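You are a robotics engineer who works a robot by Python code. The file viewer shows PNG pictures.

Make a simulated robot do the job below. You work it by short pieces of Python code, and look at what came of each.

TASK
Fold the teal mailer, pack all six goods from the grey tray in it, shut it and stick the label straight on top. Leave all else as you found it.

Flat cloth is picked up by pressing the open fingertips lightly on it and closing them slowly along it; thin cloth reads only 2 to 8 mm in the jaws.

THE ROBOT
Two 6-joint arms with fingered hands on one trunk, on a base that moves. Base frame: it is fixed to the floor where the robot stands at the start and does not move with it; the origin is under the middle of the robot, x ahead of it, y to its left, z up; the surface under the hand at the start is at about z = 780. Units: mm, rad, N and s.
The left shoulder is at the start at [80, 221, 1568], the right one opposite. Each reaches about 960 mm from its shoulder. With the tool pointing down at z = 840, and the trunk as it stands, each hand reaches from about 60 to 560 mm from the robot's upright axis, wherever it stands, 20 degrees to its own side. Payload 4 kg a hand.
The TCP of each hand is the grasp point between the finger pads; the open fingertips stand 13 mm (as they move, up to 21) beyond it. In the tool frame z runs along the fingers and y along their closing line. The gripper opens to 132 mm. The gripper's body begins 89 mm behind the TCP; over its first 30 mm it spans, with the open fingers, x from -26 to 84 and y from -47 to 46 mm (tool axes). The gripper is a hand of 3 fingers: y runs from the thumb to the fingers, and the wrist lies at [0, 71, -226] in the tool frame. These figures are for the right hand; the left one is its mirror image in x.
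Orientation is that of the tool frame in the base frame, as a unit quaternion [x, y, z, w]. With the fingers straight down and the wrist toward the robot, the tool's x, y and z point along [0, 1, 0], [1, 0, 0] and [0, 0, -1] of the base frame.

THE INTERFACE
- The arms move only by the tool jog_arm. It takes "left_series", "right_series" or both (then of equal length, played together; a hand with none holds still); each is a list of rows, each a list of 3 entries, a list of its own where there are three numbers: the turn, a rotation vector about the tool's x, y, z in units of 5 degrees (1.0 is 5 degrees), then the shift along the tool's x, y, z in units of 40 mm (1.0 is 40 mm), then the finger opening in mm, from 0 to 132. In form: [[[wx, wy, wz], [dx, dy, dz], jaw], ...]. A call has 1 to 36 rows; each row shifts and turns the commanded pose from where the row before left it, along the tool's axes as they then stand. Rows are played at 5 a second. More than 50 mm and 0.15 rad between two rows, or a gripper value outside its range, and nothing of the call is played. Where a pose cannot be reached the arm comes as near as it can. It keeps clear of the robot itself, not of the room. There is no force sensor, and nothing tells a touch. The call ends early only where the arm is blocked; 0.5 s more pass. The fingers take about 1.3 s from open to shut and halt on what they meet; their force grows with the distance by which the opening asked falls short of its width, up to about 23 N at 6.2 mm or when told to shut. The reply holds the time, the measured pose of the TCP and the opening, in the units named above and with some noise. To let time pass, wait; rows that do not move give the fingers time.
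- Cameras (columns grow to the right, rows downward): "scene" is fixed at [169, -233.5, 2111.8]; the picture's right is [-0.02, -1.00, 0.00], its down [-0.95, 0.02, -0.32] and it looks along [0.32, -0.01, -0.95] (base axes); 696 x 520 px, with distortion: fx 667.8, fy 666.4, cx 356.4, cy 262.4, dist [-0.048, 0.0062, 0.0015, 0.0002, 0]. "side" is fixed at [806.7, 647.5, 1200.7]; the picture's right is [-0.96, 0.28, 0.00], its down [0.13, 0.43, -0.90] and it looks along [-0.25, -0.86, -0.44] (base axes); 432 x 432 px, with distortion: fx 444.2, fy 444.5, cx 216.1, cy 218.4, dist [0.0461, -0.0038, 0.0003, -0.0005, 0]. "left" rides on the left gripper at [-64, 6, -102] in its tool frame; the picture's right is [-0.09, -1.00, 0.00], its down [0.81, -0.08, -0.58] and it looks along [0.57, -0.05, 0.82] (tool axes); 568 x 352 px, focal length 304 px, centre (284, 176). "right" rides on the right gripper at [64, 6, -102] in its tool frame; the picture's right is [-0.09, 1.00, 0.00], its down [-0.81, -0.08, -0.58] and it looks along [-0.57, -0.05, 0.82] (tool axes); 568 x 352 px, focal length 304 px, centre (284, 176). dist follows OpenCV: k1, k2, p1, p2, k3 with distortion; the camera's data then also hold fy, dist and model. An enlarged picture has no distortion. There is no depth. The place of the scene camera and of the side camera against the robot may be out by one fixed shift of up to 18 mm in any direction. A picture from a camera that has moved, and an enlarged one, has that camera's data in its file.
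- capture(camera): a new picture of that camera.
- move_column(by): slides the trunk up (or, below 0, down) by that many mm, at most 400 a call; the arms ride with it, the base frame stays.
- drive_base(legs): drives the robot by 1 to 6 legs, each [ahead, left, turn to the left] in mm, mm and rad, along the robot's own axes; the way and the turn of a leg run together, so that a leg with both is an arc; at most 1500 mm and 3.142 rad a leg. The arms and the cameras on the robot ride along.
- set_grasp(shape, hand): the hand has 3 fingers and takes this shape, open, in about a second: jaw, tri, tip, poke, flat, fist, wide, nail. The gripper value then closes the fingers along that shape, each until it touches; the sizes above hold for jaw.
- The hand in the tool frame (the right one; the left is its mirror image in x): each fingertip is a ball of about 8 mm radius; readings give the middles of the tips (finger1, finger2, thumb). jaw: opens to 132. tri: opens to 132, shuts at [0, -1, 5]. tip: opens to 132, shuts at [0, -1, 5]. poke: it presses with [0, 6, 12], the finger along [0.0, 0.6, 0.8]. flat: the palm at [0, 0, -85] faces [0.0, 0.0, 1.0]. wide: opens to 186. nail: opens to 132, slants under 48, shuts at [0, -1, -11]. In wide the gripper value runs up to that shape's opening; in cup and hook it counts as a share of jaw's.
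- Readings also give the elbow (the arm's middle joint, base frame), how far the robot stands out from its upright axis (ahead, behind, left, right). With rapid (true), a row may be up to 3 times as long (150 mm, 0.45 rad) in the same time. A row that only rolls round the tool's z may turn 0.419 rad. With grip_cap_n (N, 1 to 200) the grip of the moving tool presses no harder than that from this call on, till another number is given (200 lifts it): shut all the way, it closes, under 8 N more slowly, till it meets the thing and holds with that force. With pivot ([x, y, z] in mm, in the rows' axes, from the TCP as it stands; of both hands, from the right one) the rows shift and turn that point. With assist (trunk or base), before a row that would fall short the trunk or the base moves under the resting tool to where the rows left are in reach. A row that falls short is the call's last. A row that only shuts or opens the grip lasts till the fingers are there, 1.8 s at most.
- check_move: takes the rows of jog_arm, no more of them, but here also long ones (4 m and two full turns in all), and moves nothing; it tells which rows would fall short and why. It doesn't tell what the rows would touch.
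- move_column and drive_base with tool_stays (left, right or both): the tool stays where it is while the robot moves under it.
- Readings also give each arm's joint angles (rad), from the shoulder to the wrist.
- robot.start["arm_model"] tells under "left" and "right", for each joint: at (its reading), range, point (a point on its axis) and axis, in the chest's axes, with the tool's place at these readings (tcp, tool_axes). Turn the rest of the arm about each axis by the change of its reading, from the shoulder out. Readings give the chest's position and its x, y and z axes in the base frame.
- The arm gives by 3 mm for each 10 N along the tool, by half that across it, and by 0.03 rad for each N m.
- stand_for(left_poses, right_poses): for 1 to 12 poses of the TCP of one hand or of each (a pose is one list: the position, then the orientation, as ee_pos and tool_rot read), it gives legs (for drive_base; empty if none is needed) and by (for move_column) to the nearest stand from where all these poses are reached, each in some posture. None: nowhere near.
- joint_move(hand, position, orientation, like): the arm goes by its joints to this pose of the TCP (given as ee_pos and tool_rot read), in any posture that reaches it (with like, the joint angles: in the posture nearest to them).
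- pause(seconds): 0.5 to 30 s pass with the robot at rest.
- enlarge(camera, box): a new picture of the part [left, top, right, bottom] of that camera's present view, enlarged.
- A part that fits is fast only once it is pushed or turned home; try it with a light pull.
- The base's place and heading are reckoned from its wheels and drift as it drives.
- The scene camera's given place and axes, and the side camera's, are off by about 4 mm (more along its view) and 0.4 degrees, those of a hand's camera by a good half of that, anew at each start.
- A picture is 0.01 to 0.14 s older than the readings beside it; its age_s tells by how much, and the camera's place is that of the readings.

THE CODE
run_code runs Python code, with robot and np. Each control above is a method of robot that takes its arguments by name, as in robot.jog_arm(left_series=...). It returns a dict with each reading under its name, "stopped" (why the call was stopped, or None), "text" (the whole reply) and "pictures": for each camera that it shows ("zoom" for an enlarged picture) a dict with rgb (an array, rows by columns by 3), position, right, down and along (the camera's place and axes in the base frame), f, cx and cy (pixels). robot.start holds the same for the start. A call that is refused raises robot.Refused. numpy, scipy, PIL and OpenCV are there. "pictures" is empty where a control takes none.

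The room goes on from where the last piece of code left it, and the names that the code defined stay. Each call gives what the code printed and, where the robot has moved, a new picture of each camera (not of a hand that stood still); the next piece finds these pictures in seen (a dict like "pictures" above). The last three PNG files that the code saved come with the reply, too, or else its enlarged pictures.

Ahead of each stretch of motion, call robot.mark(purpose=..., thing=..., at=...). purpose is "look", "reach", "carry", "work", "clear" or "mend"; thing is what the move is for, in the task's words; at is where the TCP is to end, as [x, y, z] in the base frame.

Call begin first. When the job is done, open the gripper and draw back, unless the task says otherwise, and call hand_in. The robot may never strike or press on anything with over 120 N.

Request:
begin()

```text
The code runs in /workdir/runs/start0.
t: 0.0
left_ee_pos: [517.8, 231.9, 876.5]
left_tool_rot: [0.707, 0.707, 0.0, -0.001]
left_width: 132.1
left_shape: jaw
left_fingertips: [[-11.3, 73.3, 4.9], [12.2, 74.0, 4.9], [-0.3, -74.0, 4.1]]
left_joint angles: [0.023, 0.424, 0.0, 0.852, -0.016, -1.97, -0.023]
left_elbow: [270.3, 224.7, 1238.9]
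right_ee_pos: [501.0, -264.1, 877.7]
right_tool_rot: [0.707, 0.707, 0.0, -0.001]
right_width: 131.9
right_shape: jaw
right_fingertips: [[12.1, 73.3, 5.4], [-11.9, 74.0, 4.6], [0.3, -75.6, 3.8]]
right_joint angles: [0.087, 0.37, 0.0, 0.934, -0.061, -1.998, -0.093]
right_elbow: [252.4, -235.7, 1231.9]
trunk travel left (down, up): [-820.0, 20.0]
robot x, y, heading: [1.2, 2.5, -0.001]
stands out: [643.0, 290.0, 294.0, 306.0]
chest position: [4.3, 0.9, 1567.1]
chest axes: [[1.0, 0.0, -0.0029], [0.0, 1.0, 0.0001], [0.0029, -0.0001, 1.0]]
at 0 s; pictures: scene, right, left, side
```

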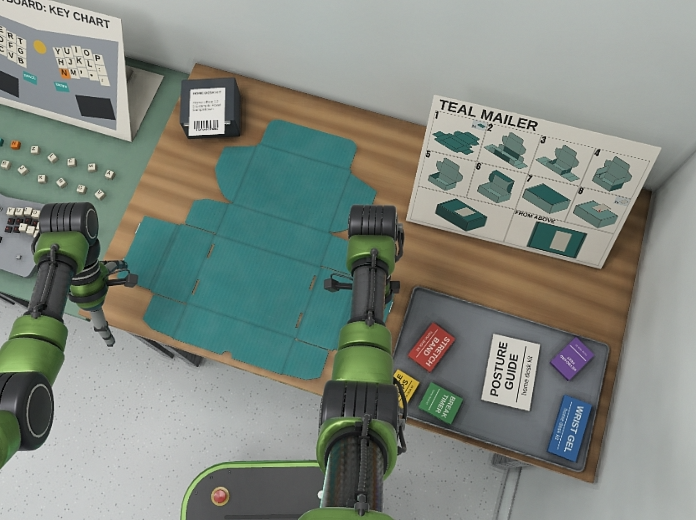

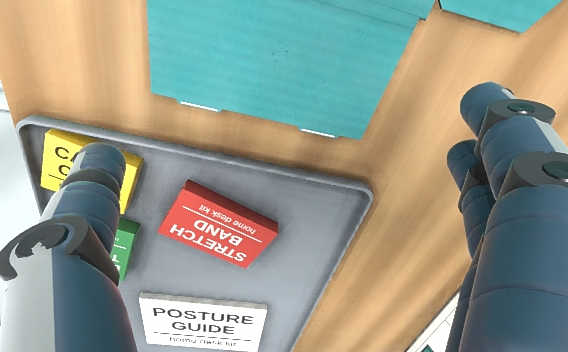

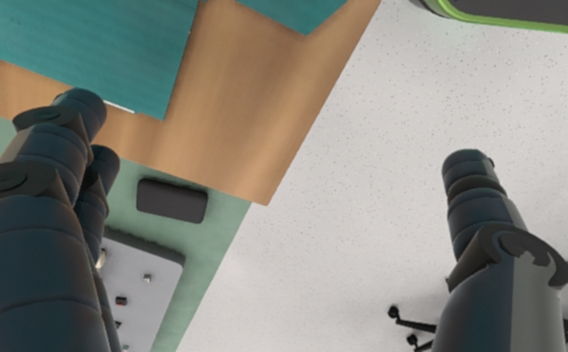

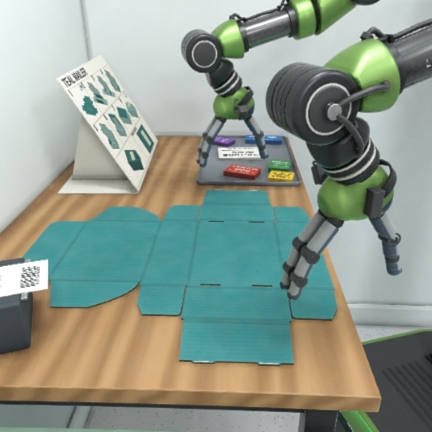

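```python
import numpy as np, json
from PIL import Image
print({k:v for k,v in robot.start.items() if k not in('pictures','text')})
for k,p in robot.start['pictures'].items():
    print(k,{a:(b if a!='rgb' else b.shape) for a,b in p.items()})
r=robot.enlarge(camera='scene',box=[400,85,670,275])
print(r['text'])
z=r['pictures']['zoom']; print({a:(b if a!='rgb' else b.shape) for a,b in z.items()})
r=robot.enlarge(camera='scene',box=[410,95,545,190])
r=robot.enlarge(camera='scene',box=[525,110,660,215])
```

```text
{'stopped': None, 't': 0.0, 'left_ee_pos': [517.8, 231.9, 876.5], 'left_tool_rot': [0.707, 0.707, 0.0, -0.001], 'left_width': 132.1, 'left_shape': 'jaw', 'left_fingertips': [[-11.3, 73.3, 4.9], [12.2, 74.0, 4.9], [-0.3, -74.0, 4.1]], 'left_joint angles': [0.023, 0.424, 0.0, 0.852, -0.016, -1.97, -0.023], 'left_elbow': [270.3, 224.7, 1238.9], 'right_ee_pos': [501.0, -264.1, 877.7], 'right_tool_rot': [0.707, 0.707, 0.0, -0.001], 'right_width': 131.9, 'right_shape': 'jaw', 'right_fingertips': [[12.1, 73.3, 5.4], [-11.9, 74.0, 4.6], [0.3, -75.6, 3.8]], 'right_joint angles': [0.087, 0.37, 0.0, 0.934, -0.061, -1.998, -0.093], 'right_elbow': [252.4, -235.7, 1231.9], 'trunk travel left (down, up)': [-820.0, 20.0], 'robot x, y, heading': [1.2, 2.5, -0.001], 'stands out': [643.0, 290.0, 294.0, 306.0], 'chest position': [4.3, 0.9, 1567.1], 'chest axes': [[1.0, 0.0, -0.0029], [0.0, 1.0, 0.0001], [0.0029, -0.0001, 1.0]], 'arm_model': {'left': {'at': [0.02217, 0.42359, 0.0, 0.85102, -0.01553, -1.97083, -0.02321], 'range': [[-1.8675, 1.8675], [-1.15192, 2.16421], [0.0, 0.0], [0.03491, 2.56563], [-2.86234, 2.86234], [-2.00713, 2.00713], [-3.00197, 3.00197]], 'point': [[75.2, 221.0, 103.9], [75.5, 221.0, 0.3], [122.0, 222.0, -102.1], [265.1, 225.1, -325.4], [358.9, 227.2, -393.4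], [581.5, 232.2, -460.6], [536.7, 232.2, -514.4]], 'axis': [[-0.0029, 0.0001, 1.0], [0.0223, -0.9998, 0.0001], [0.0, 0.0, 0.0], [0.0223, -0.9998, 0.0001], [-0.9571, -0.0213, 0.2891], [0.0178, -0.9997, -0.0147], [0.6392, 0.0, 0.769]], 'slides': [False, False, False, False, False, False, False], 'tcp': [511.8, 232.1, -686.5], 'tool_axes': [[0.0, 1.0, -0.0001], [1.0, 0.0, 0.0046], [0.0046, -0.0001, -1.0]]}, 'right': {'at': [0.08796, 0.37071, 0.0, 0.9334, -0.06196, -1.9977, -0.09303], 'range': [[-1.8675, 1.8675], [-1.15192, 2.16421], [0.0, 0.0], [0.03491, 2.56563], [-2.86234, 2.86234], [-2.00713, 2.00713], [-3.00197, 3.00197]], 'point': [[75.2, -220.7, 104.0], [75.5, -220.7, 0.4], [116.4, -224.3, -104.4], [247.1, -235.8, -334.9], [342.5, -244.2, -400.1], [566.1, -263.9, -460.7], [521.4, -263.9, -514.5]], 'axis': [[0.0029, -0.0001, -1.0], [-0.0879, -0.9961, -0.0002], [0.0, 0.0, 0.0], [-0.0879, -0.9961, -0.0002], [0.9617, -0.0848, -0.2607], [-0.0716, -0.9956, 0.0596], [-0.6391, -0.0001, -0.7691]], 'slides': [False, False, False, False, False, False, False], 'tcp': [496.5, -263.9, -686.6], 'tool_axes': [[0.0001, 1.0, -0.0002], [1.0, -0.0001, 0.0048], [0.0048, -0.0002, -1.0]]}}}
scene {'position': array([ 169. , -233.5, 2111.8]), 'right': array([-0.0174, -0.9998,  0.    ]), 'down': array([-0.9479,  0.0165, -0.3183]), 'along': array([ 0.3182, -0.0055, -0.948 ]), 'f': 667.8, 'cx': 356.4, 'cy': 262.4, 'fy': 666.4, 'dist': array([-0.048 ,  0.0062,  0.0015,  0.0002,  0.    ]), 'model': 'radial', 'age_s': 0.097, 'rgb': (520, 696, 3)}
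right {'position': array([ 507.5, -200.1,  980.2]), 'right': array([ 9.956e-01, -9.360e-02, -2.000e-04]), 'down': array([-0.0765, -0.8144,  0.5752]), 'along': array([-0.054 , -0.5727, -0.818 ]), 'f': 303.7, 'cx': 284.0, 'cy': 176.0, 'age_s': 0.098, 'rgb': (352, 568, 3)}
left {'position': array([523.6, 167.7, 979.6]), 'right': array([-9.957e-01, -9.320e-02,  3.000e-04]), 'down': array([-0.076 ,  0.8144,  0.5753]), 'along': array([-0.0539,  0.5727, -0.818 ]), 'f': 303.7, 'cx': 284.0, 'cy': 176.0, 'age_s': 0.1, 'rgb': (352, 568, 3)}
side {'position': array([ 806.7,  647.5, 1200.7]), 'right': array([-0.9588,  0.2839,  0.    ]), 'down': array([ 0.1262,  0.426 , -0.8959]), 'along': array([-0.2544, -0.859 , -0.4443]), 'f': 444.2, 'cx': 216.1, 'cy': 218.4, 'fy': 444.5, 'dist': array([ 0.0461, -0.0038,  0.0003, -0.0005,  0.    ]), 'model': 'radial', 'age_s': 0.114, 'rgb': (432, 432, 3)}
2.53 times; it has an f, cx and cy of its own
{'position': array([ 169. , -233.5, 2111.8]), 'right': array([-0.0174, -0.9998,  0.    ]), 'down': array([-0.9479,  0.0165, -0.3183]), 'along': array([ 0.3182, -0.0055, -0.948 ]), 'f': 1692.7, 'cx': -110.6, 'cy': 471.6, 'age_s': 0.097, 'rgb': (517, 696, 3)}
at 0 s; pictures: 002_zoom.png, 003_zoom.png, 004_zoom.png
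```

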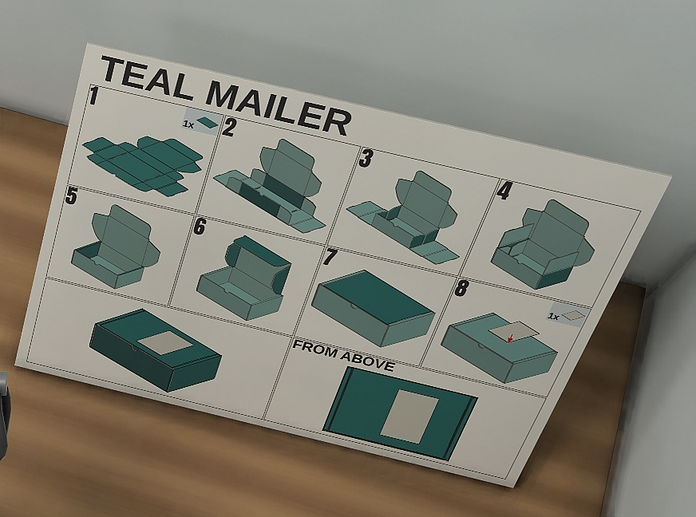

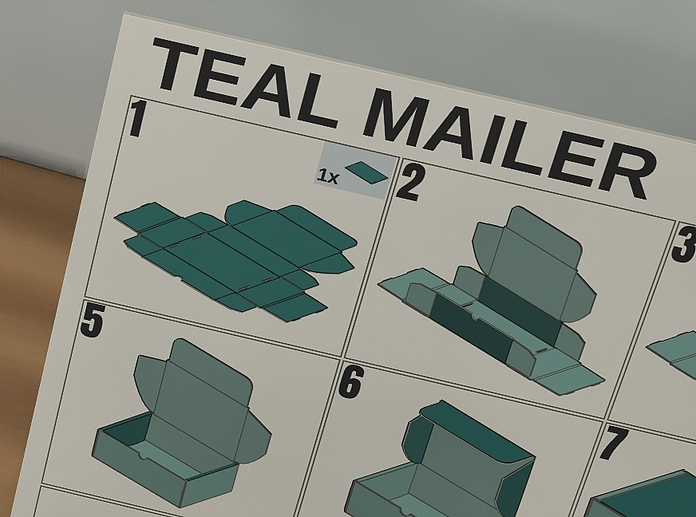

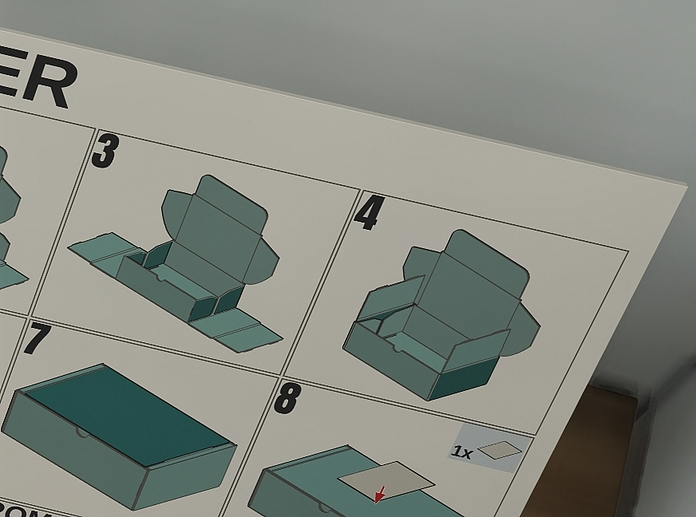

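```python
r=robot.enlarge(camera='scene',box=[410,150,530,240])
r=robot.enlarge(camera='scene',box=[510,170,640,270])
r=robot.enlarge(camera='scene',box=[100,100,420,400])
```

```text
at 0 s; pictures: 005_zoom.png, 006_zoom.png, 007_zoom.png
```

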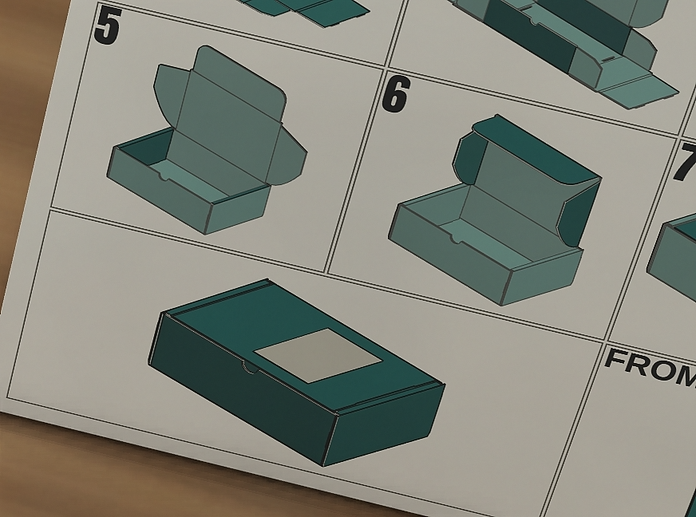

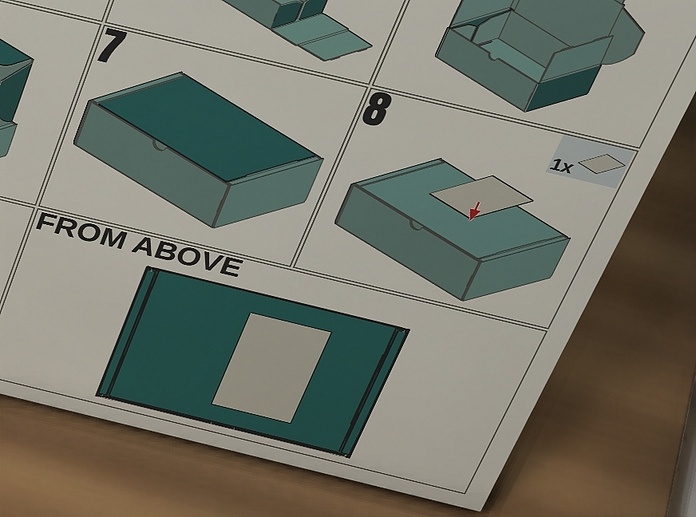

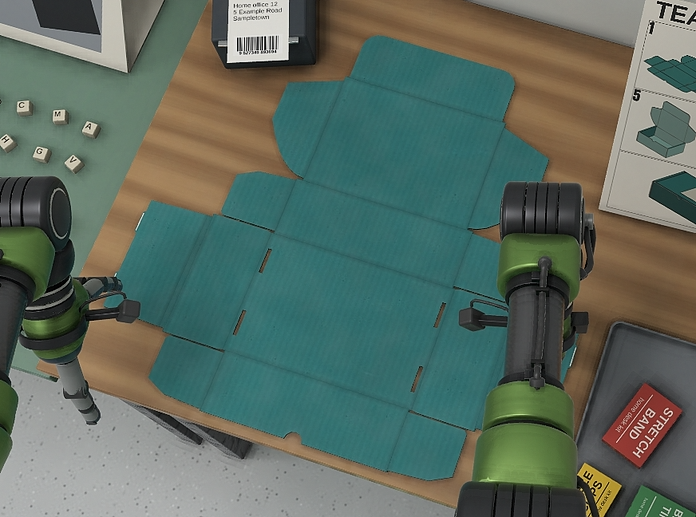

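```python
import cv2
from scipy.spatial.transform import Rotation as Rot
from PIL import ImageDraw
def proj(p,P):
    P=np.asarray(P,float); d=P-p['position']
    z=d@p['along']; x=d@p['right']/z; y=d@p['down']/z
    if 'dist' in p and p['dist'] is not None:
        k1,k2,p1,p2,k3=p['dist']; r2=x*x+y*y; g=1+k1*r2+k2*r2**2+k3*r2**3
        x,y=x*g+2*p1*x*y+p2*(r2+2*x*x), y*g+p1*(r2+2*y*y)+2*p2*x*y
    return np.stack([p['cx']+p['f']*x,p['cy']+p.get('fy',p['f'])*y],-1)
def ray(p,uv):
    x=(uv[0]-p['cx'])/p['f']; y=(uv[1]-p['cy'])/p.get('fy',p['f'])
    if 'dist' in p and p['dist'] is not None:
        q=cv2.undistortPoints(np.array([[[x,y]]]),np.eye(3),np.array(p['dist']))[0,0]; x,y=q
    d=p['along']+x*p['right']+y*p['down']; return d/np.linalg.norm(d)
def onz(p,uv,z=780):
    d=ray(p,uv); return p['position']+d*(z-p['position'][2])/d[2]
def tri(obs):
    A=np.zeros((3,3));b=np.zeros(3)
    for p,uv in obs:
        d=ray(p,uv);M=np.eye(3)-np.outer(d,d);A+=M;b+=M@p['position']
    X=np.linalg.solve(A,b)
    return X,[np.linalg.norm(np.cross(X-p['position'],ray(p,uv))) for p,uv in obs]
def ortho(p,x0,x1,y0,y1,z=780,s=2.0,F=None,grid=50):
    # picture: up=+x, left=+y
    H=int((x1-x0)*s);W=int((y1-y0)*s)
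    X,Y=np.meshgrid(x1-(np.arange(H)+.5)/s,y1-(np.arange(W)+.5)/s,indexing='ij')
    P=np.stack([X,Y,np.full_like(X,z)],-1)
    if F is not None: P=F(P)
    uv=proj(p,P).astype(np.float32)
    bad=((P-p['position'])@p['along'])<=0
    uv[bad]=-10
    im=cv2.remap(p['rgb'],uv[...,0],uv[...,1],cv2.INTER_CUBIC)
    im=Image.fromarray(im);d=ImageDraw.Draw(im)
    if grid:
        for x in np.arange(np.ceil(x0/grid)*grid,x1,grid):
            v=(x1-x)*s; d.line([(0,v),(8,v)],fill='yellow'); d.text((10,v-5),str(int(x)),fill='yellow')
            for y in np.arange(np.ceil(y0/grid)*grid,y1,grid):
                u=(y1-y)*s; d.line([(u-2,v),(u+2,v)],fill='red'); d.line([(u,v-2),(u,v+2)],fill='red')
        for y in np.arange(np.ceil(y0/grid)*grid,y1,grid):
            u=(y1-y)*s; d.line([(u,0),(u,8)],fill='yellow'); d.text((u-8,10),str(int(y)),fill='yellow')
    return im
S0=robot.start['pictures']
zs=robot.enlarge(camera='scene',box=[100,100,420,400])['pictures']['zoom']
ortho(zs,350,1020,-380,300,s=1.5).save('a.png')
zz=robot.enlarge(camera='side',box=[0,120,432,432])['pictures']['zoom']
ortho(zz,350,1020,-380,300,s=1.5).save('b.png')
Image.fromarray(zz['rgb']).save('c.png')
```

```text
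at 0 s; pictures: a.png, b.png, c.png
```

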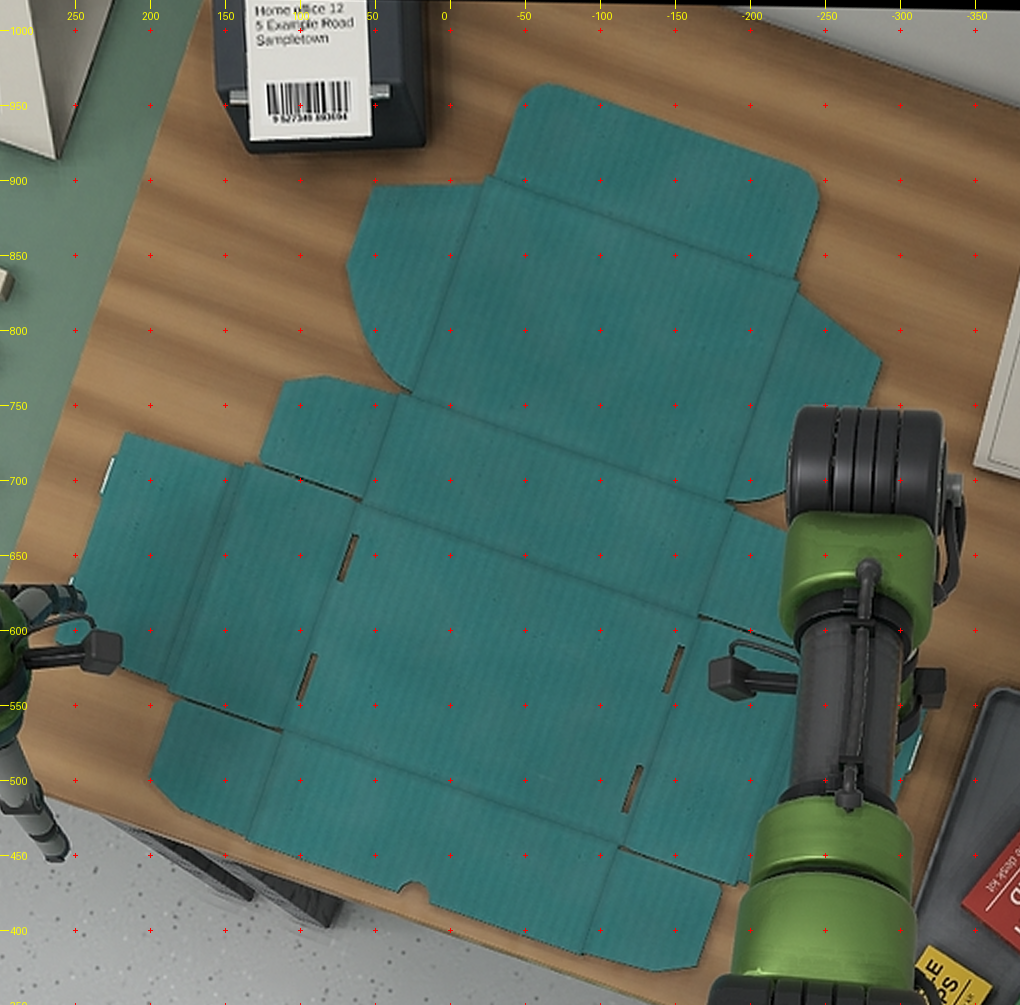

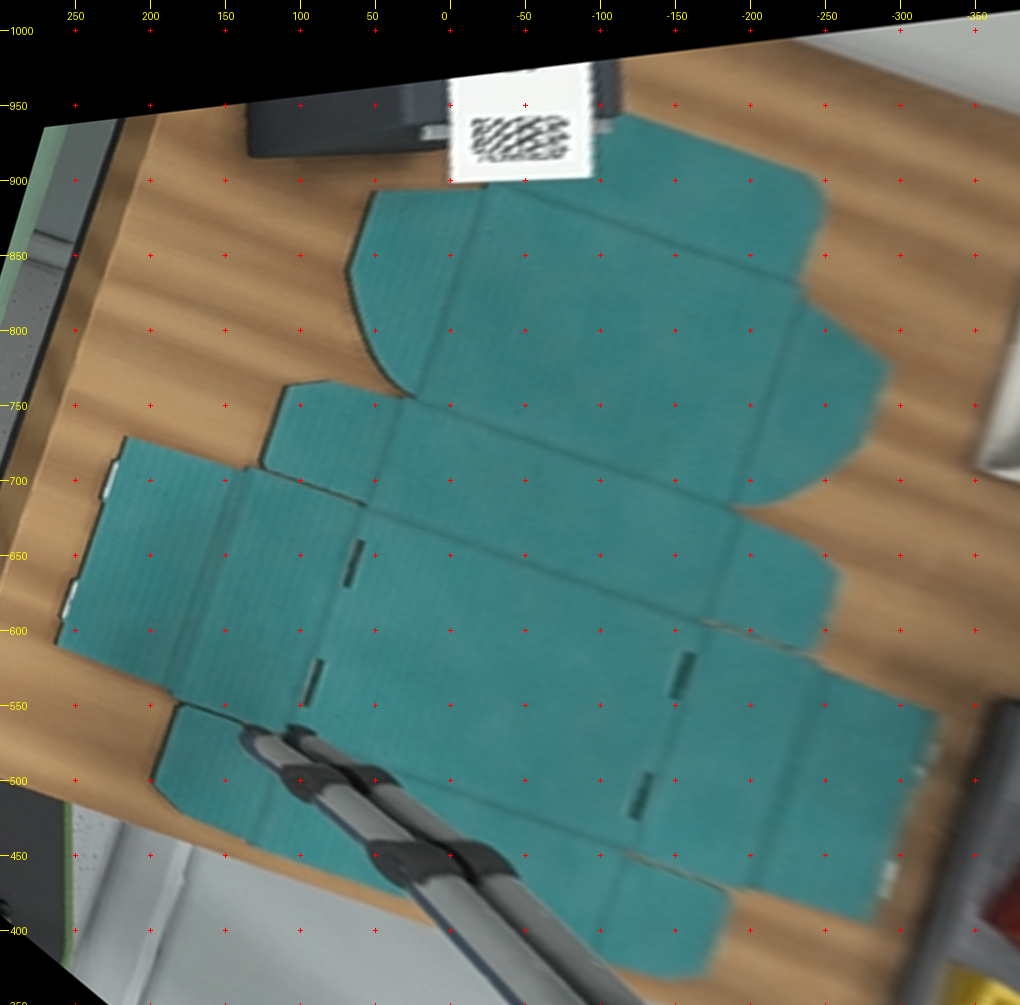

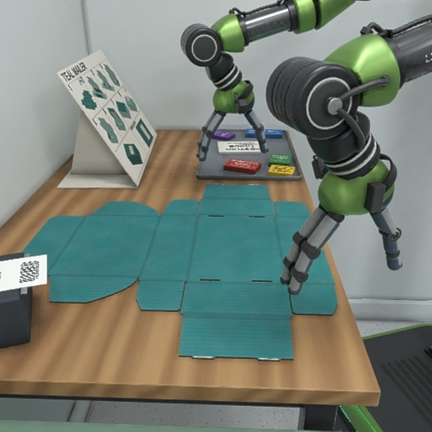

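```python
class Fr:
    def __init__(s,x,y,th): s.o=np.array([x,y,0.]); s.th=th; s.R=Rot.from_rotvec([0,0,th]).as_matrix()
    def __call__(s,P): return np.asarray(P,float)@s.R.T+s.o
    def inv(s,P): return (np.asarray(P,float)-s.o)@s.R
B0=Fr(571,-27,np.radians(-19))
ortho(zs,-190,420,-320,320,z=782,s=1.6,F=B0).save('a.png')
ortho(S0['right'],-190,220,-520,-100,z=782,s=2,F=B0).save('b.png')
ortho(S0['left'],-190,220,100,420,z=782,s=2,F=B0).save('c.png')
```

```text
at 0 s; pictures: a.png, b.png, c.png
```

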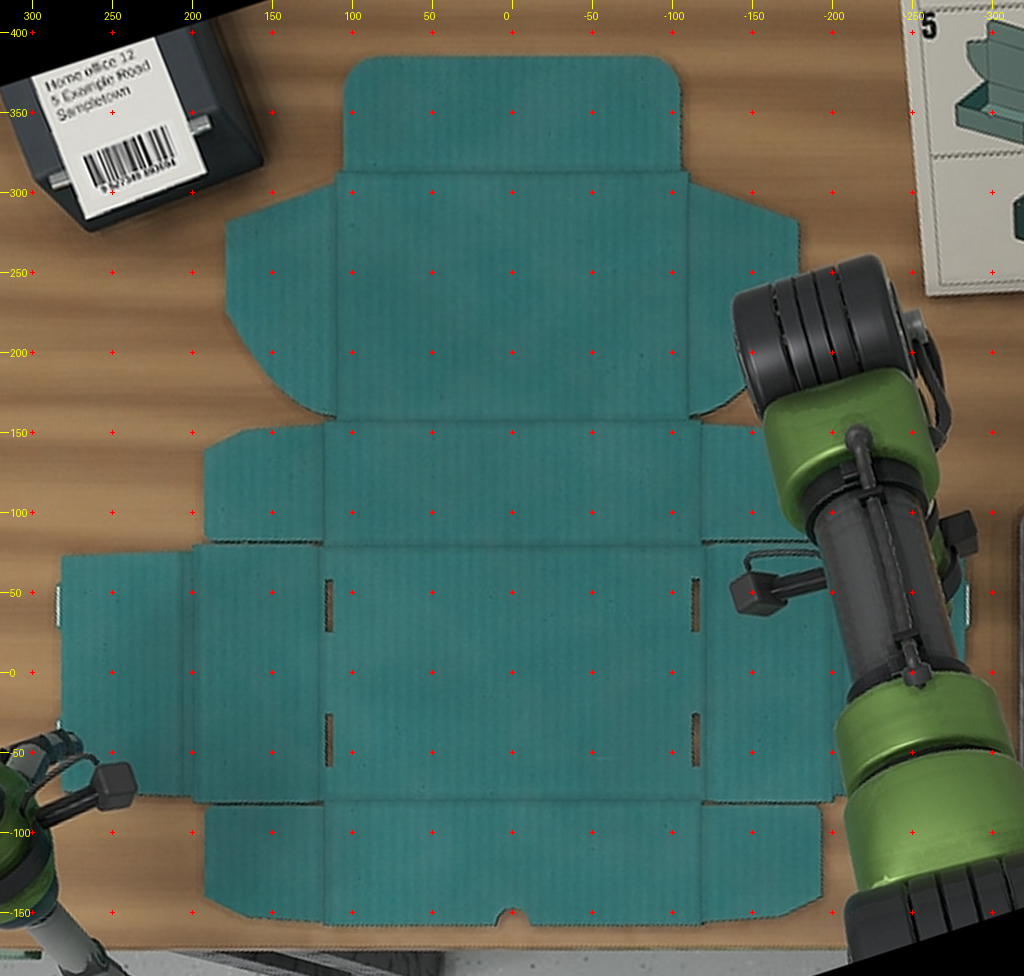

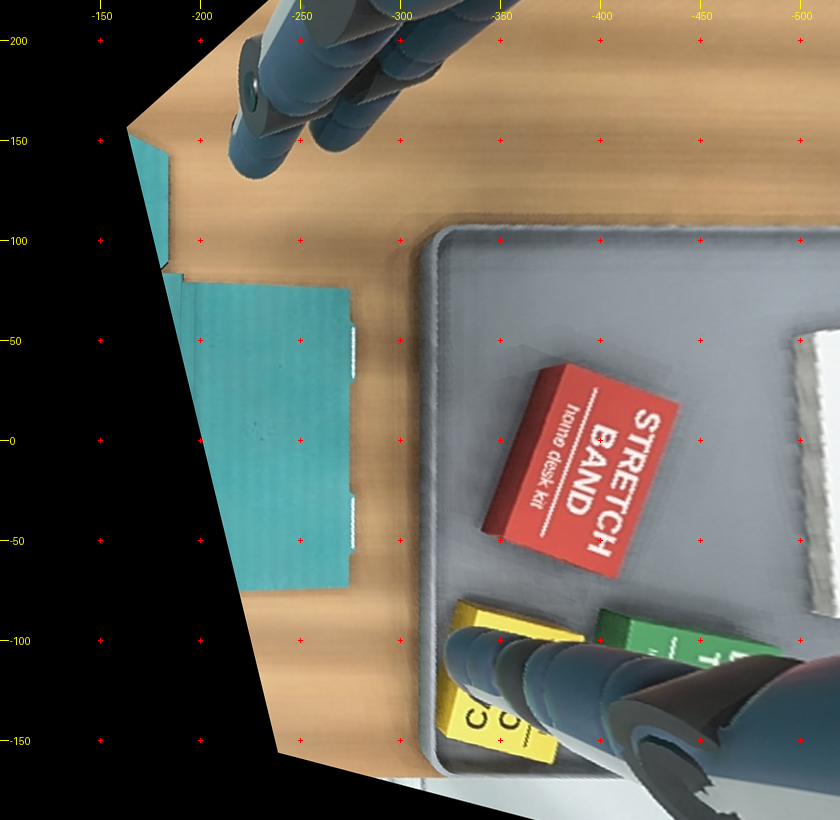

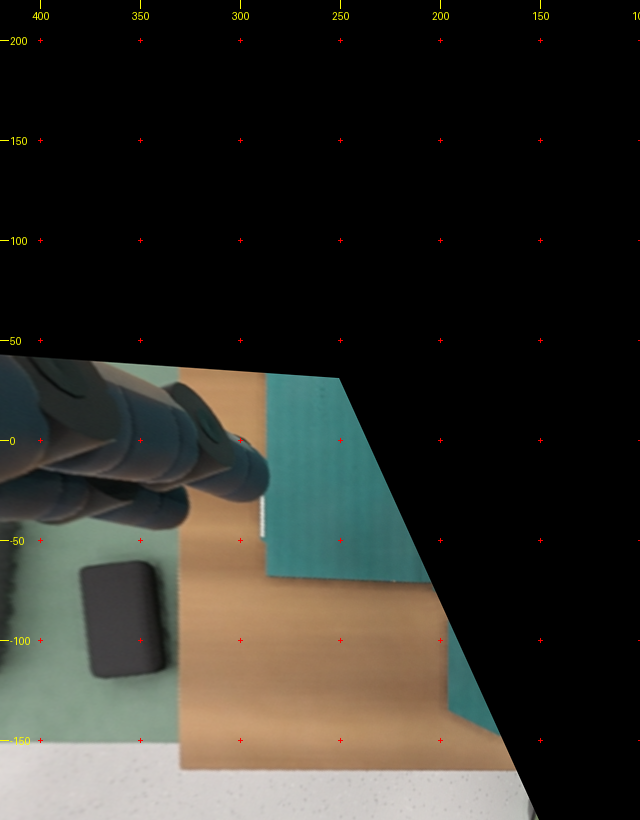

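```python
r=robot.enlarge(camera='side',box=[160,290,310,390]); Image.fromarray(r['pictures']['zoom']['rgb']).resize((1000,1000),Image.BICUBIC).save('a.png')
r=robot.enlarge(camera='side',box=[0,230,190,360]); Image.fromarray(r['pictures']['zoom']['rgb']).resize((1000,1000),Image.BICUBIC).save('b.png')
r=robot.enlarge(camera='side',box=[265,170,415,320]); Image.fromarray(r['pictures']['zoom']['rgb']).resize((1000,1000),Image.BICUBIC).save('c.png')
```

```text
at 0 s; pictures: a.png, b.png, c.png
```

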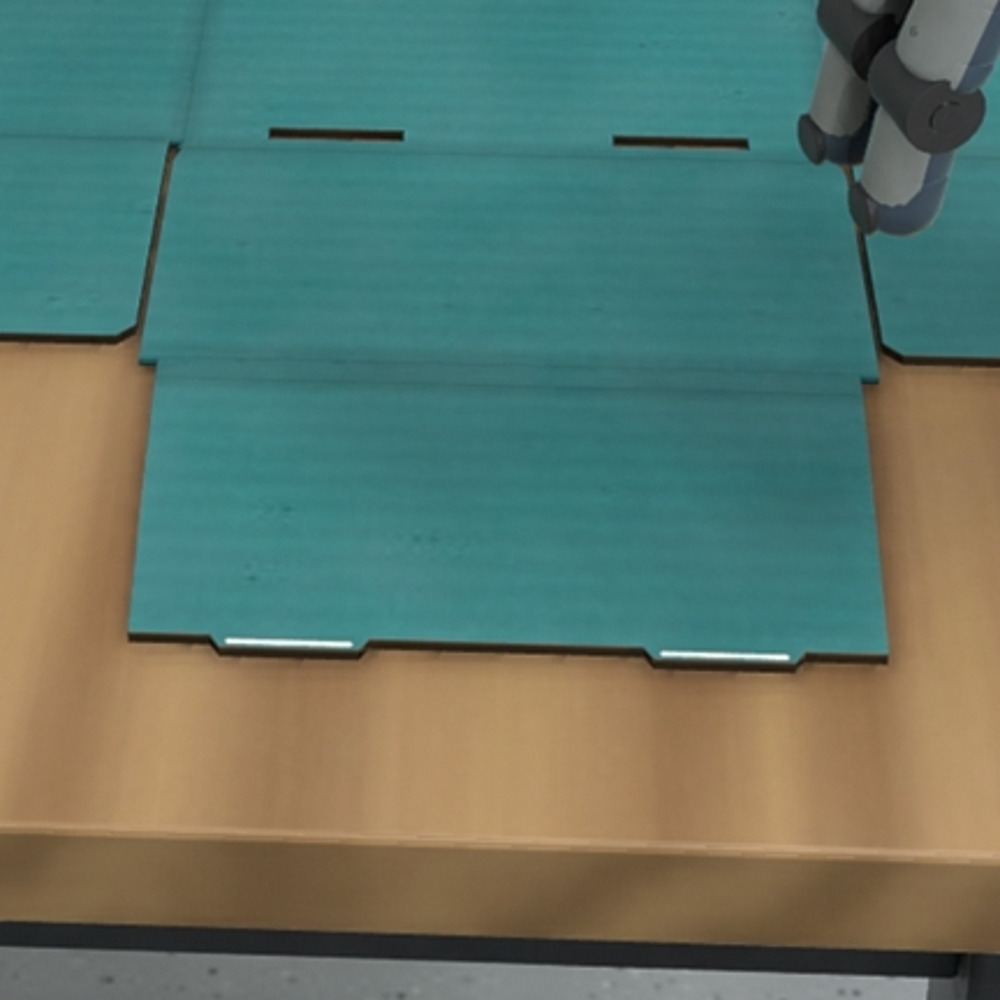

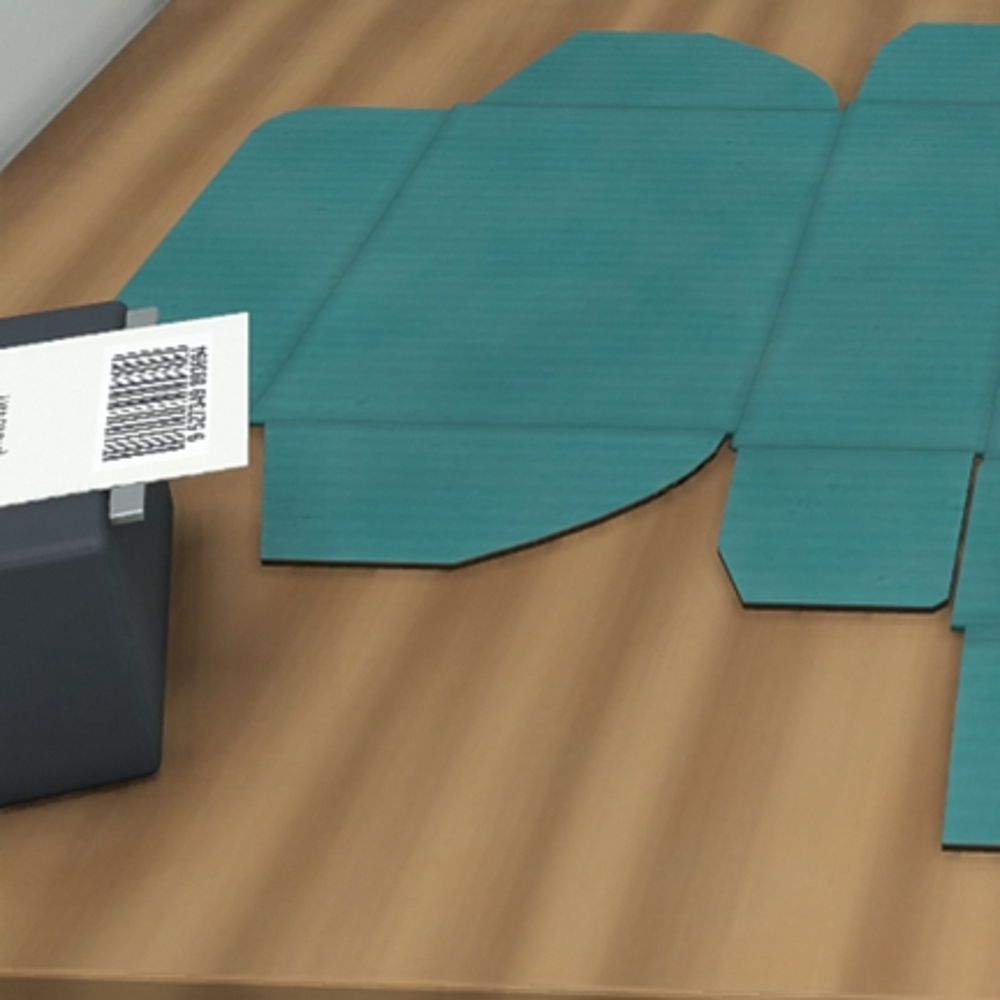

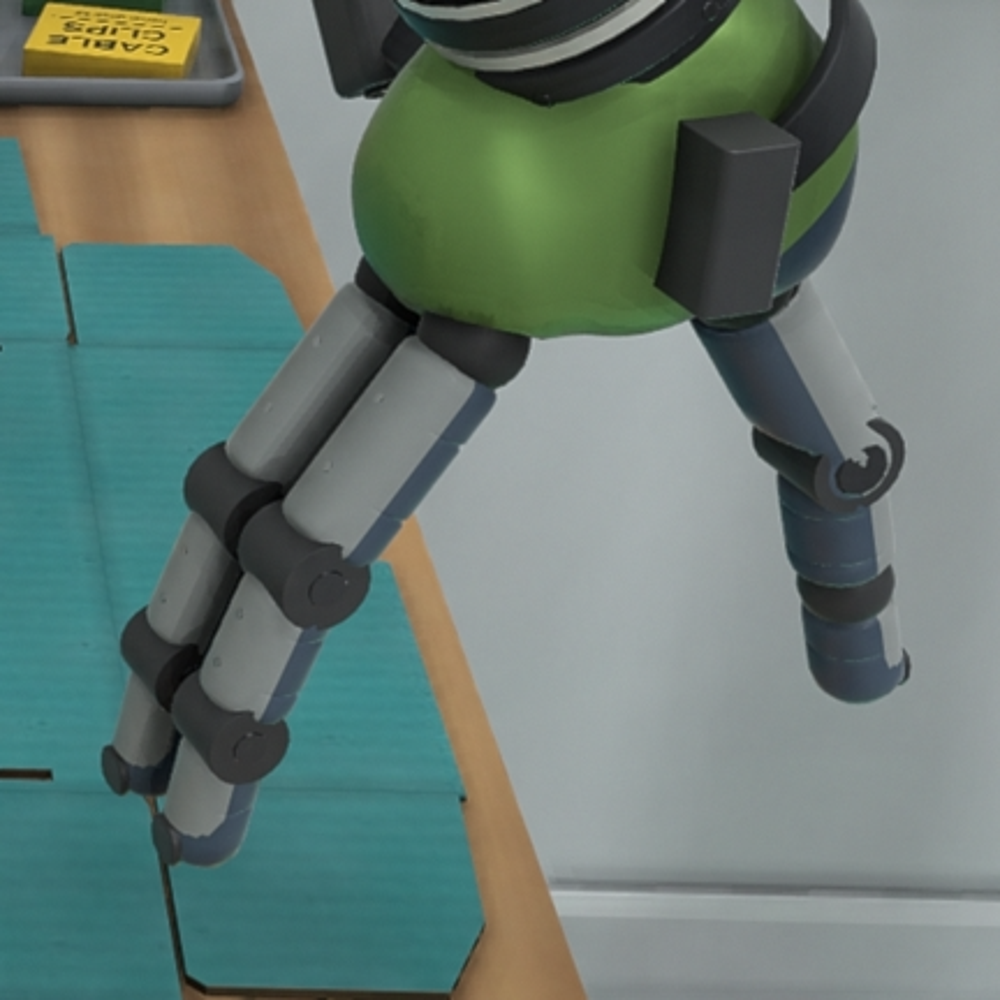

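```python
r=robot.enlarge(camera='right',box=[400,40,568,200])
r=robot.enlarge(camera='right',box=[250,0,450,150])
r=robot.enlarge(camera='left',box=[40,0,280,160])
```

```text
at 0 s; pictures: 013_zoom.png, 014_zoom.png, 015_zoom.png
```

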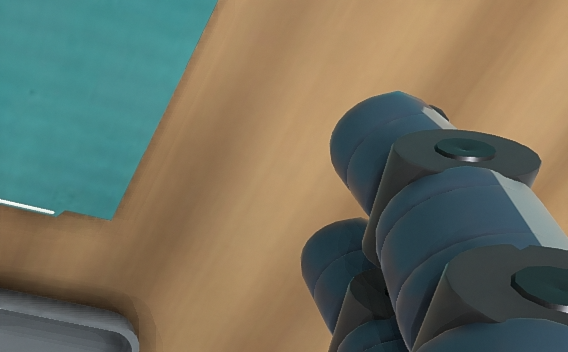

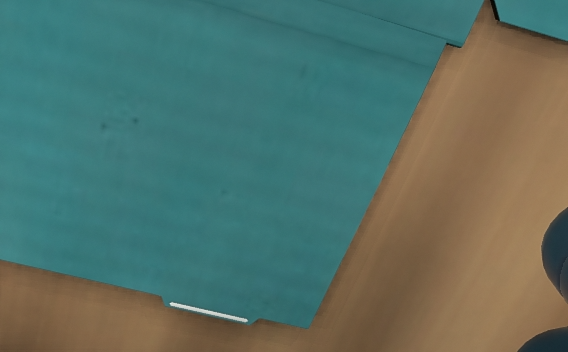

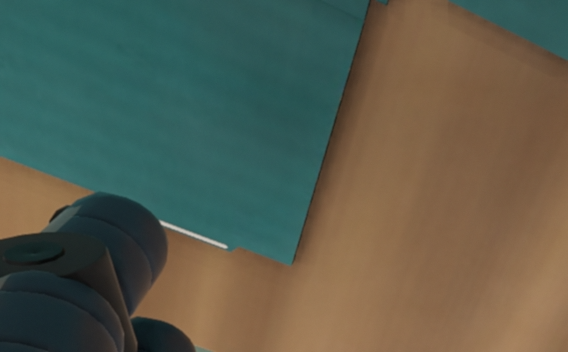

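```python
zt=robot.enlarge(camera='scene',box=[380,275,630,485])['pictures']['zoom']
ortho(zt,-220,160,-760,-280,z=800,s=2.0,F=B0).save('a.png')
zl=robot.enlarge(camera='scene',box=[160,60,280,150])['pictures']['zoom']
Image.fromarray(zl['rgb']).save('b.png')
zt2=robot.enlarge(camera='side',box=[190,100,310,220])['pictures']['zoom']
Image.fromarray(zt2['rgb']).resize((1000,1000),Image.BICUBIC).save('c.png')
for uv in [(182,500),(215,462),(320,462)]:
    print(onz(S0['scene'],uv,250))
for uv in [(195,64),(657,195),(598,483),(80,322)]:
    print(B0.inv(onz(S0['scene'],uv,780)))
```

```text
[137.92639508 228.74763983 250.        ]
[234.26075782 145.31800014 250.        ]
[ 230.29847187 -136.86939129  250.        ]
[465.46233861 327.18001156 780.        ]
[ 466.44053061 -768.48491721  780.        ]
[-168.38430014 -764.52625689  780.        ]
[-186.64237715  313.50358104  780.        ]
at 0 s; pictures: a.png, b.png, c.png
```

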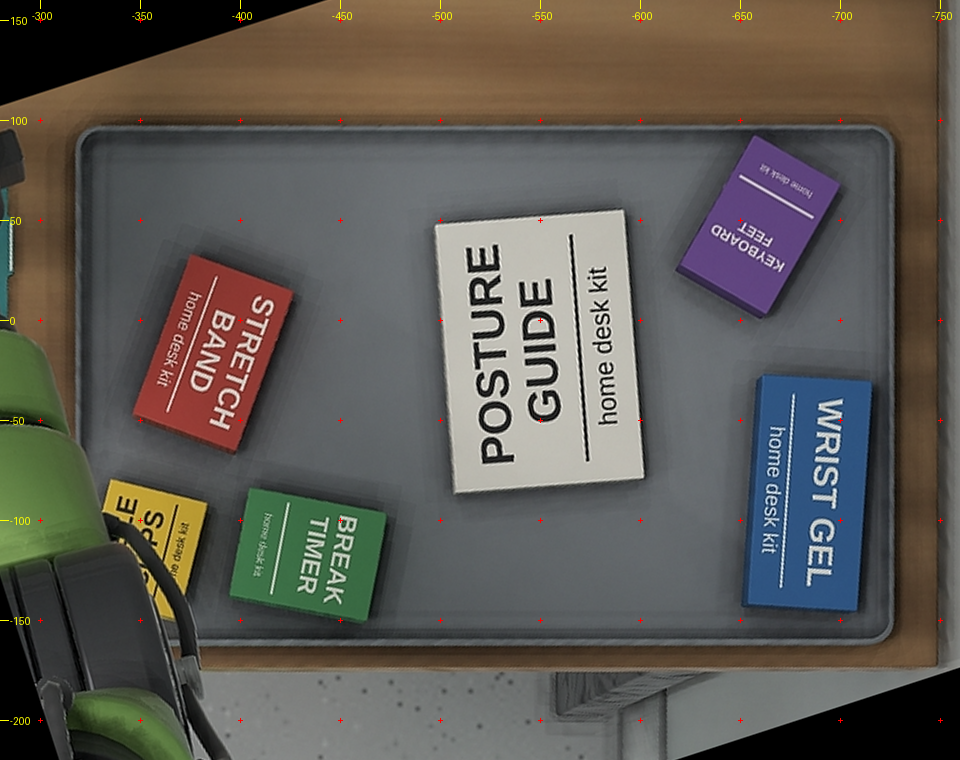

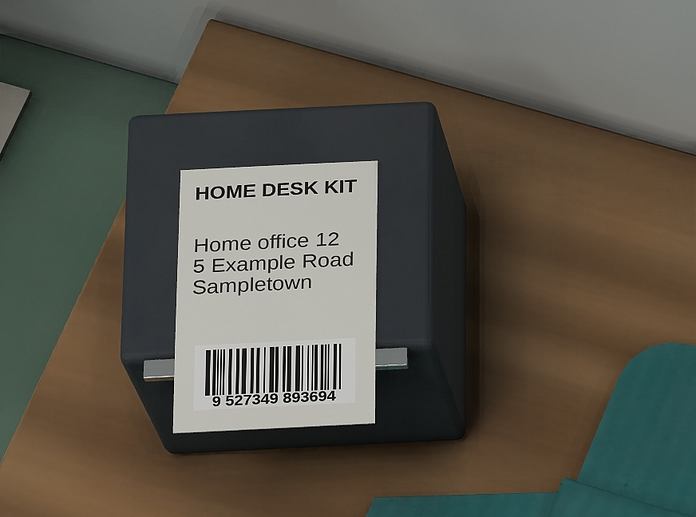

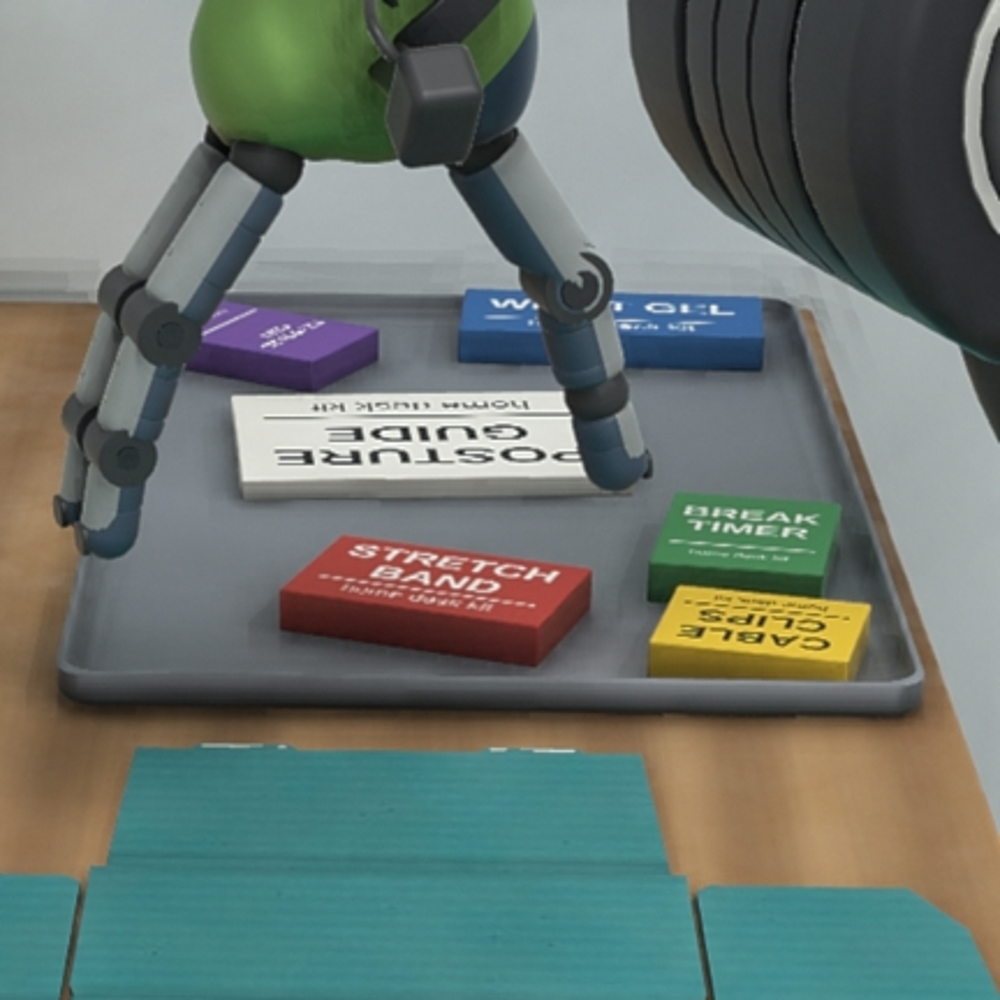

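```python
lib=r'''
import numpy as np
from scipy.spatial.transform import Rotation as Rot, Slerp
AM=robot.start['arm_model']
def rv(a,t): return Rot.from_rotvec(np.asarray(a,float)/np.linalg.norm(a)*t).as_matrix()
def fk(h,q,full=False):
    m=AM[h];R=np.eye(3);t=np.zeros(3);pts=[];axs=[]
    for i in range(7):
        p=np.array(m['point'][i]);a=np.array(m['axis'][i])
        pts.append(R@p+t);axs.append(R@a)
        if i==2: continue
        Ri=rv(a,q[i]-m['at'][i]); t=R@(p-Ri@p)+t; R=R@Ri
    U,_,V=np.linalg.svd(np.array(m['tool_axes']).T)
    out=(R@np.array(m['tcp'])+t,R@U@V)
    return out+(np.array(pts),np.array(axs)) if full else out
IDX=[0,1,3,4,5,6]
def ik(h,p,R,q0,chest,it=40):
    cp,cR=chest; p=cR.T@(np.asarray(p)-cp);R=cR.T@R
    q=np.array(q0,float);rg=np.array(AM[h]['range'])
    for k in range(it):
        pp,RR,pts,axs=fk(h,q,True)
        e=np.r_[(p-pp)/300,Rot.from_matrix(R@RR.T).as_rotvec()]
        if np.linalg.norm(e)<1e-4:break
        J=np.array([np.r_[np.cross(axs[i],pp-pts[i])/300,axs[i]] for i in IDX]).T
        dq=J.T@np.linalg.solve(J@J.T+1e-4*np.eye(6),e)
        n=np.abs(dq).max()
        if n>0.4:dq*=0.4/n
        q[IDX]+=dq;q=np.clip(q,rg[:,0],rg[:,1])
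    return q,np.linalg.norm(e)
def margin(h,q):
    rg=np.array(AM[h]['range'])[IDX];return np.minimum(q[IDX]-rg[:,0],rg[:,1]-q[IDX])
RD=np.array([[0,1,0],[1,0,0],[0,0,-1.]]).T
def ori(yaw=0,pitch=0,roll=0):
    # in box frame. yaw: heading of tool y (thumb->fingers). pitch>0: fingers point toward heading. roll>0: fingers point to the left of heading
    return rv([0,0,1],np.radians(yaw))@rv([1,0,0],np.radians(roll))@rv([0,1,0],-np.radians(pitch))@RD
'''
open('lib1.py','w').write(lib); exec(lib)
st=robot.start
ch0=(np.array(st['chest position']),np.array(st['chest axes']).T)
for h in('left','right'):
    p,R=fk(h,st[h+'_joint angles']);print(ch0[0]+ch0[1]@p,st[h+'_ee_pos'])
print(ori(0,30,0)[:,2],ori(0,0,30)[:,2])
# reach map, robot facing the box at distance D
def chest_at(u,v,z,th=0): return (np.array([u,v,z]),rv([0,0,1],th))
q0={h:np.array(st[h+'_joint angles']) for h in('left','right')}
def reach(h,p,yaw,pitch,roll,ch):
    q=q0[h].copy()
    for s in np.linspace(0.15,1,6):
        q,e=ik(h,p,ori(yaw*s,pitch*s,roll*s),q,ch,it=12 if s<1 else 30)
    return e<2e-3,q
for D in(420,480):
  ch=chest_at(-D,0,1567)
  for p in([-160,0,790],[0,-60,790],[0,-280,790],[120,-200,790],[380,0,790]):
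    print(D,p)
    for pitch in(-30,0,30,60):
        print('  pitch',pitch,''.join('%5d'%yaw if reach('right',p,yaw,pitch,0,ch)[0] else '    .' for yaw in range(-180,181,30)))
```

```text
[514.92101273 233.57831    879.50099837] [517.8, 231.9, 876.5]
[ 498.52465923 -262.2756813   878.90016627] [501.0, -264.1, 877.7]
[ 0.5        0.        -0.8660254] [ 0.         0.5       -0.8660254]
420 [-160, 0, 790]
  pitch -30  -180    . -120  -90  -60  -30    .    .    .    .    .  150  180
  pitch 0     .    . -120  -90  -60  -30    0   30   60   90  120  150  180
  pitch 30     .    . -120  -90  -60  -30    0   30   60   90  120  150  180
  pitch 60     .    .    .    .  -60  -30    0   30   60   90  120  150    .
420 [0, -60, 790]
  pitch -30     . -150 -120  -90    .    .    .    .    .    .    .    .    .
  pitch 0     . -150 -120  -90  -60  -30    0   30   60   90  120  150  180
  pitch 30     .    . -120  -90  -60  -30    0   30   60   90  120  150  180
  pitch 60     .    .    .    .    .  -30    0   30   60   90    .    .    .
420 [0, -280, 790]
  pitch -30  -180 -150 -120    .    .    .    .    .    .    .  120  150    .
  pitch 0  -180 -150 -120  -90  -60  -30    0   30   60   90  120  150    .
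  pitch 30  -180 -150 -120  -90  -60  -30    0   30   60   90  120  150    .
  pitch 60     .    .    .  -90  -60  -30    0   30   60    .    .    .    .
420 [120, -200, 790]
  pitch -30     .    .    .    .    .    .    .    .    .    .    .    .    .
  pitch 0     .    . -120    .    .    .    .    .    .    .    .    .    .
  pitch 30     .    .    .  -90    .    .    .    .    .   90    .    .    .
  pitch 60     .    .    .    .    .    .    .    .    .    .    .    .    .
420 [380, 0, 790]
  pitch -30     .    .    .    .    .    .    .    .    .    .    .    .    .
  pitch 0     .    .    .    .    .    .    .    .    .    .    .    .    .
  pitch 30     .    .    .    .    .    .    .    .    .    .    .    .    .
  pitch 60     .    .    .    .    .    .    .    .    .    .    .    .    .
480 [-160, 0, 790]
  pitch -30  -180    . -120  -90  -60    .    .    .    .    .    .    .  180
  pitch 0     .    . -120  -90  -60  -30    0   30   60   90  120  150  180
  pitch 30     .    . -120  -90  -60  -30    0   30   60   90  120  150  180
  pitch 60     .    .    .    .  -60  -30    0   30   60   90  120    .    .
480 [0, -60, 790]
  pitch -30     .    .    .    .    .    .    .    .    .    .    .    .    .
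  pitch 0     . -150 -120    .    .    .    .    .    .    .    .  150  180
  pitch 30     .    .    .    .    .  -30    .    .   60   90  120  150    .
  pitch 60     .    .    .    .    .  -30    0   30   60    .    .    .    .
480 [0, -280, 790]
  pitch -30  -180 -150    .    .    .    .    .    .    .    .    .  150    .
  pitch 0  -180 -150    .    .    .    .    .    .   60   90  120  150    .
  pitch 30  -180 -150 -120  -90  -60  -30    0   30   60   90  120  150    .
  pitch 60     .    .    .    .  -60  -30    0   30   60    .    .    .    .
480 [120, -200, 790]
  pitch -30     .    .    .    .    .    .    .    .    .    .    .    .    .
  pitch 0     . -150    .    .    .    .    .    .    .    .    .    .    .
  pitch 30     .    .    .    .    .    .    .    .    .    .    .    .    .
  pitch 60     .    .    .    .    .    .    0   30    .    .    .    .    .
480 [380, 0, 790]
  pitch -30     .    .    .    .    .    .    .    .    .    .    .    .    .
  pitch 0     .    .    .    .    .    .    .    .    .    .    .    .    .
  pitch 30     .    .    .    .    .    .    .    .    .    .    .    .    .
  pitch 60     .    .    .    .    .    .    .    .    .    .    .    .    .
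at 0 s; pictures: none, as the robot has not moved
```

```python
r=robot.enlarge(camera='scene',box=[60,300,360,520]);za=r['pictures']['zoom']
r=robot.enlarge(camera='scene',box=[340,380,560,520]);zb=r['pictures']['zoom']
r=robot.enlarge(camera='side',box=[280,300,432,432]);zc=r['pictures']['zoom']
for uv in [(200,362),(185,362),(140,335),(500,468),(520,470)]:
    print(uv,B0.inv(onz(S0['scene'],uv,0)).round())
print(B0.inv(onz(S0['side'],(320,415),700)))
```

```text
(200, 362) [-112.  263.    0.]
(185, 362) [-127.  309.    0.]
(140, 335) [-91. 482.   0.]
(500, 468) [-131. -726.    0.]
(520, 470) [-119. -785.    0.]
[-116.84490535  288.72180225  700.        ]
at 0 s; pictures: 019_zoom.png, 020_zoom.png, 021_zoom.png
```

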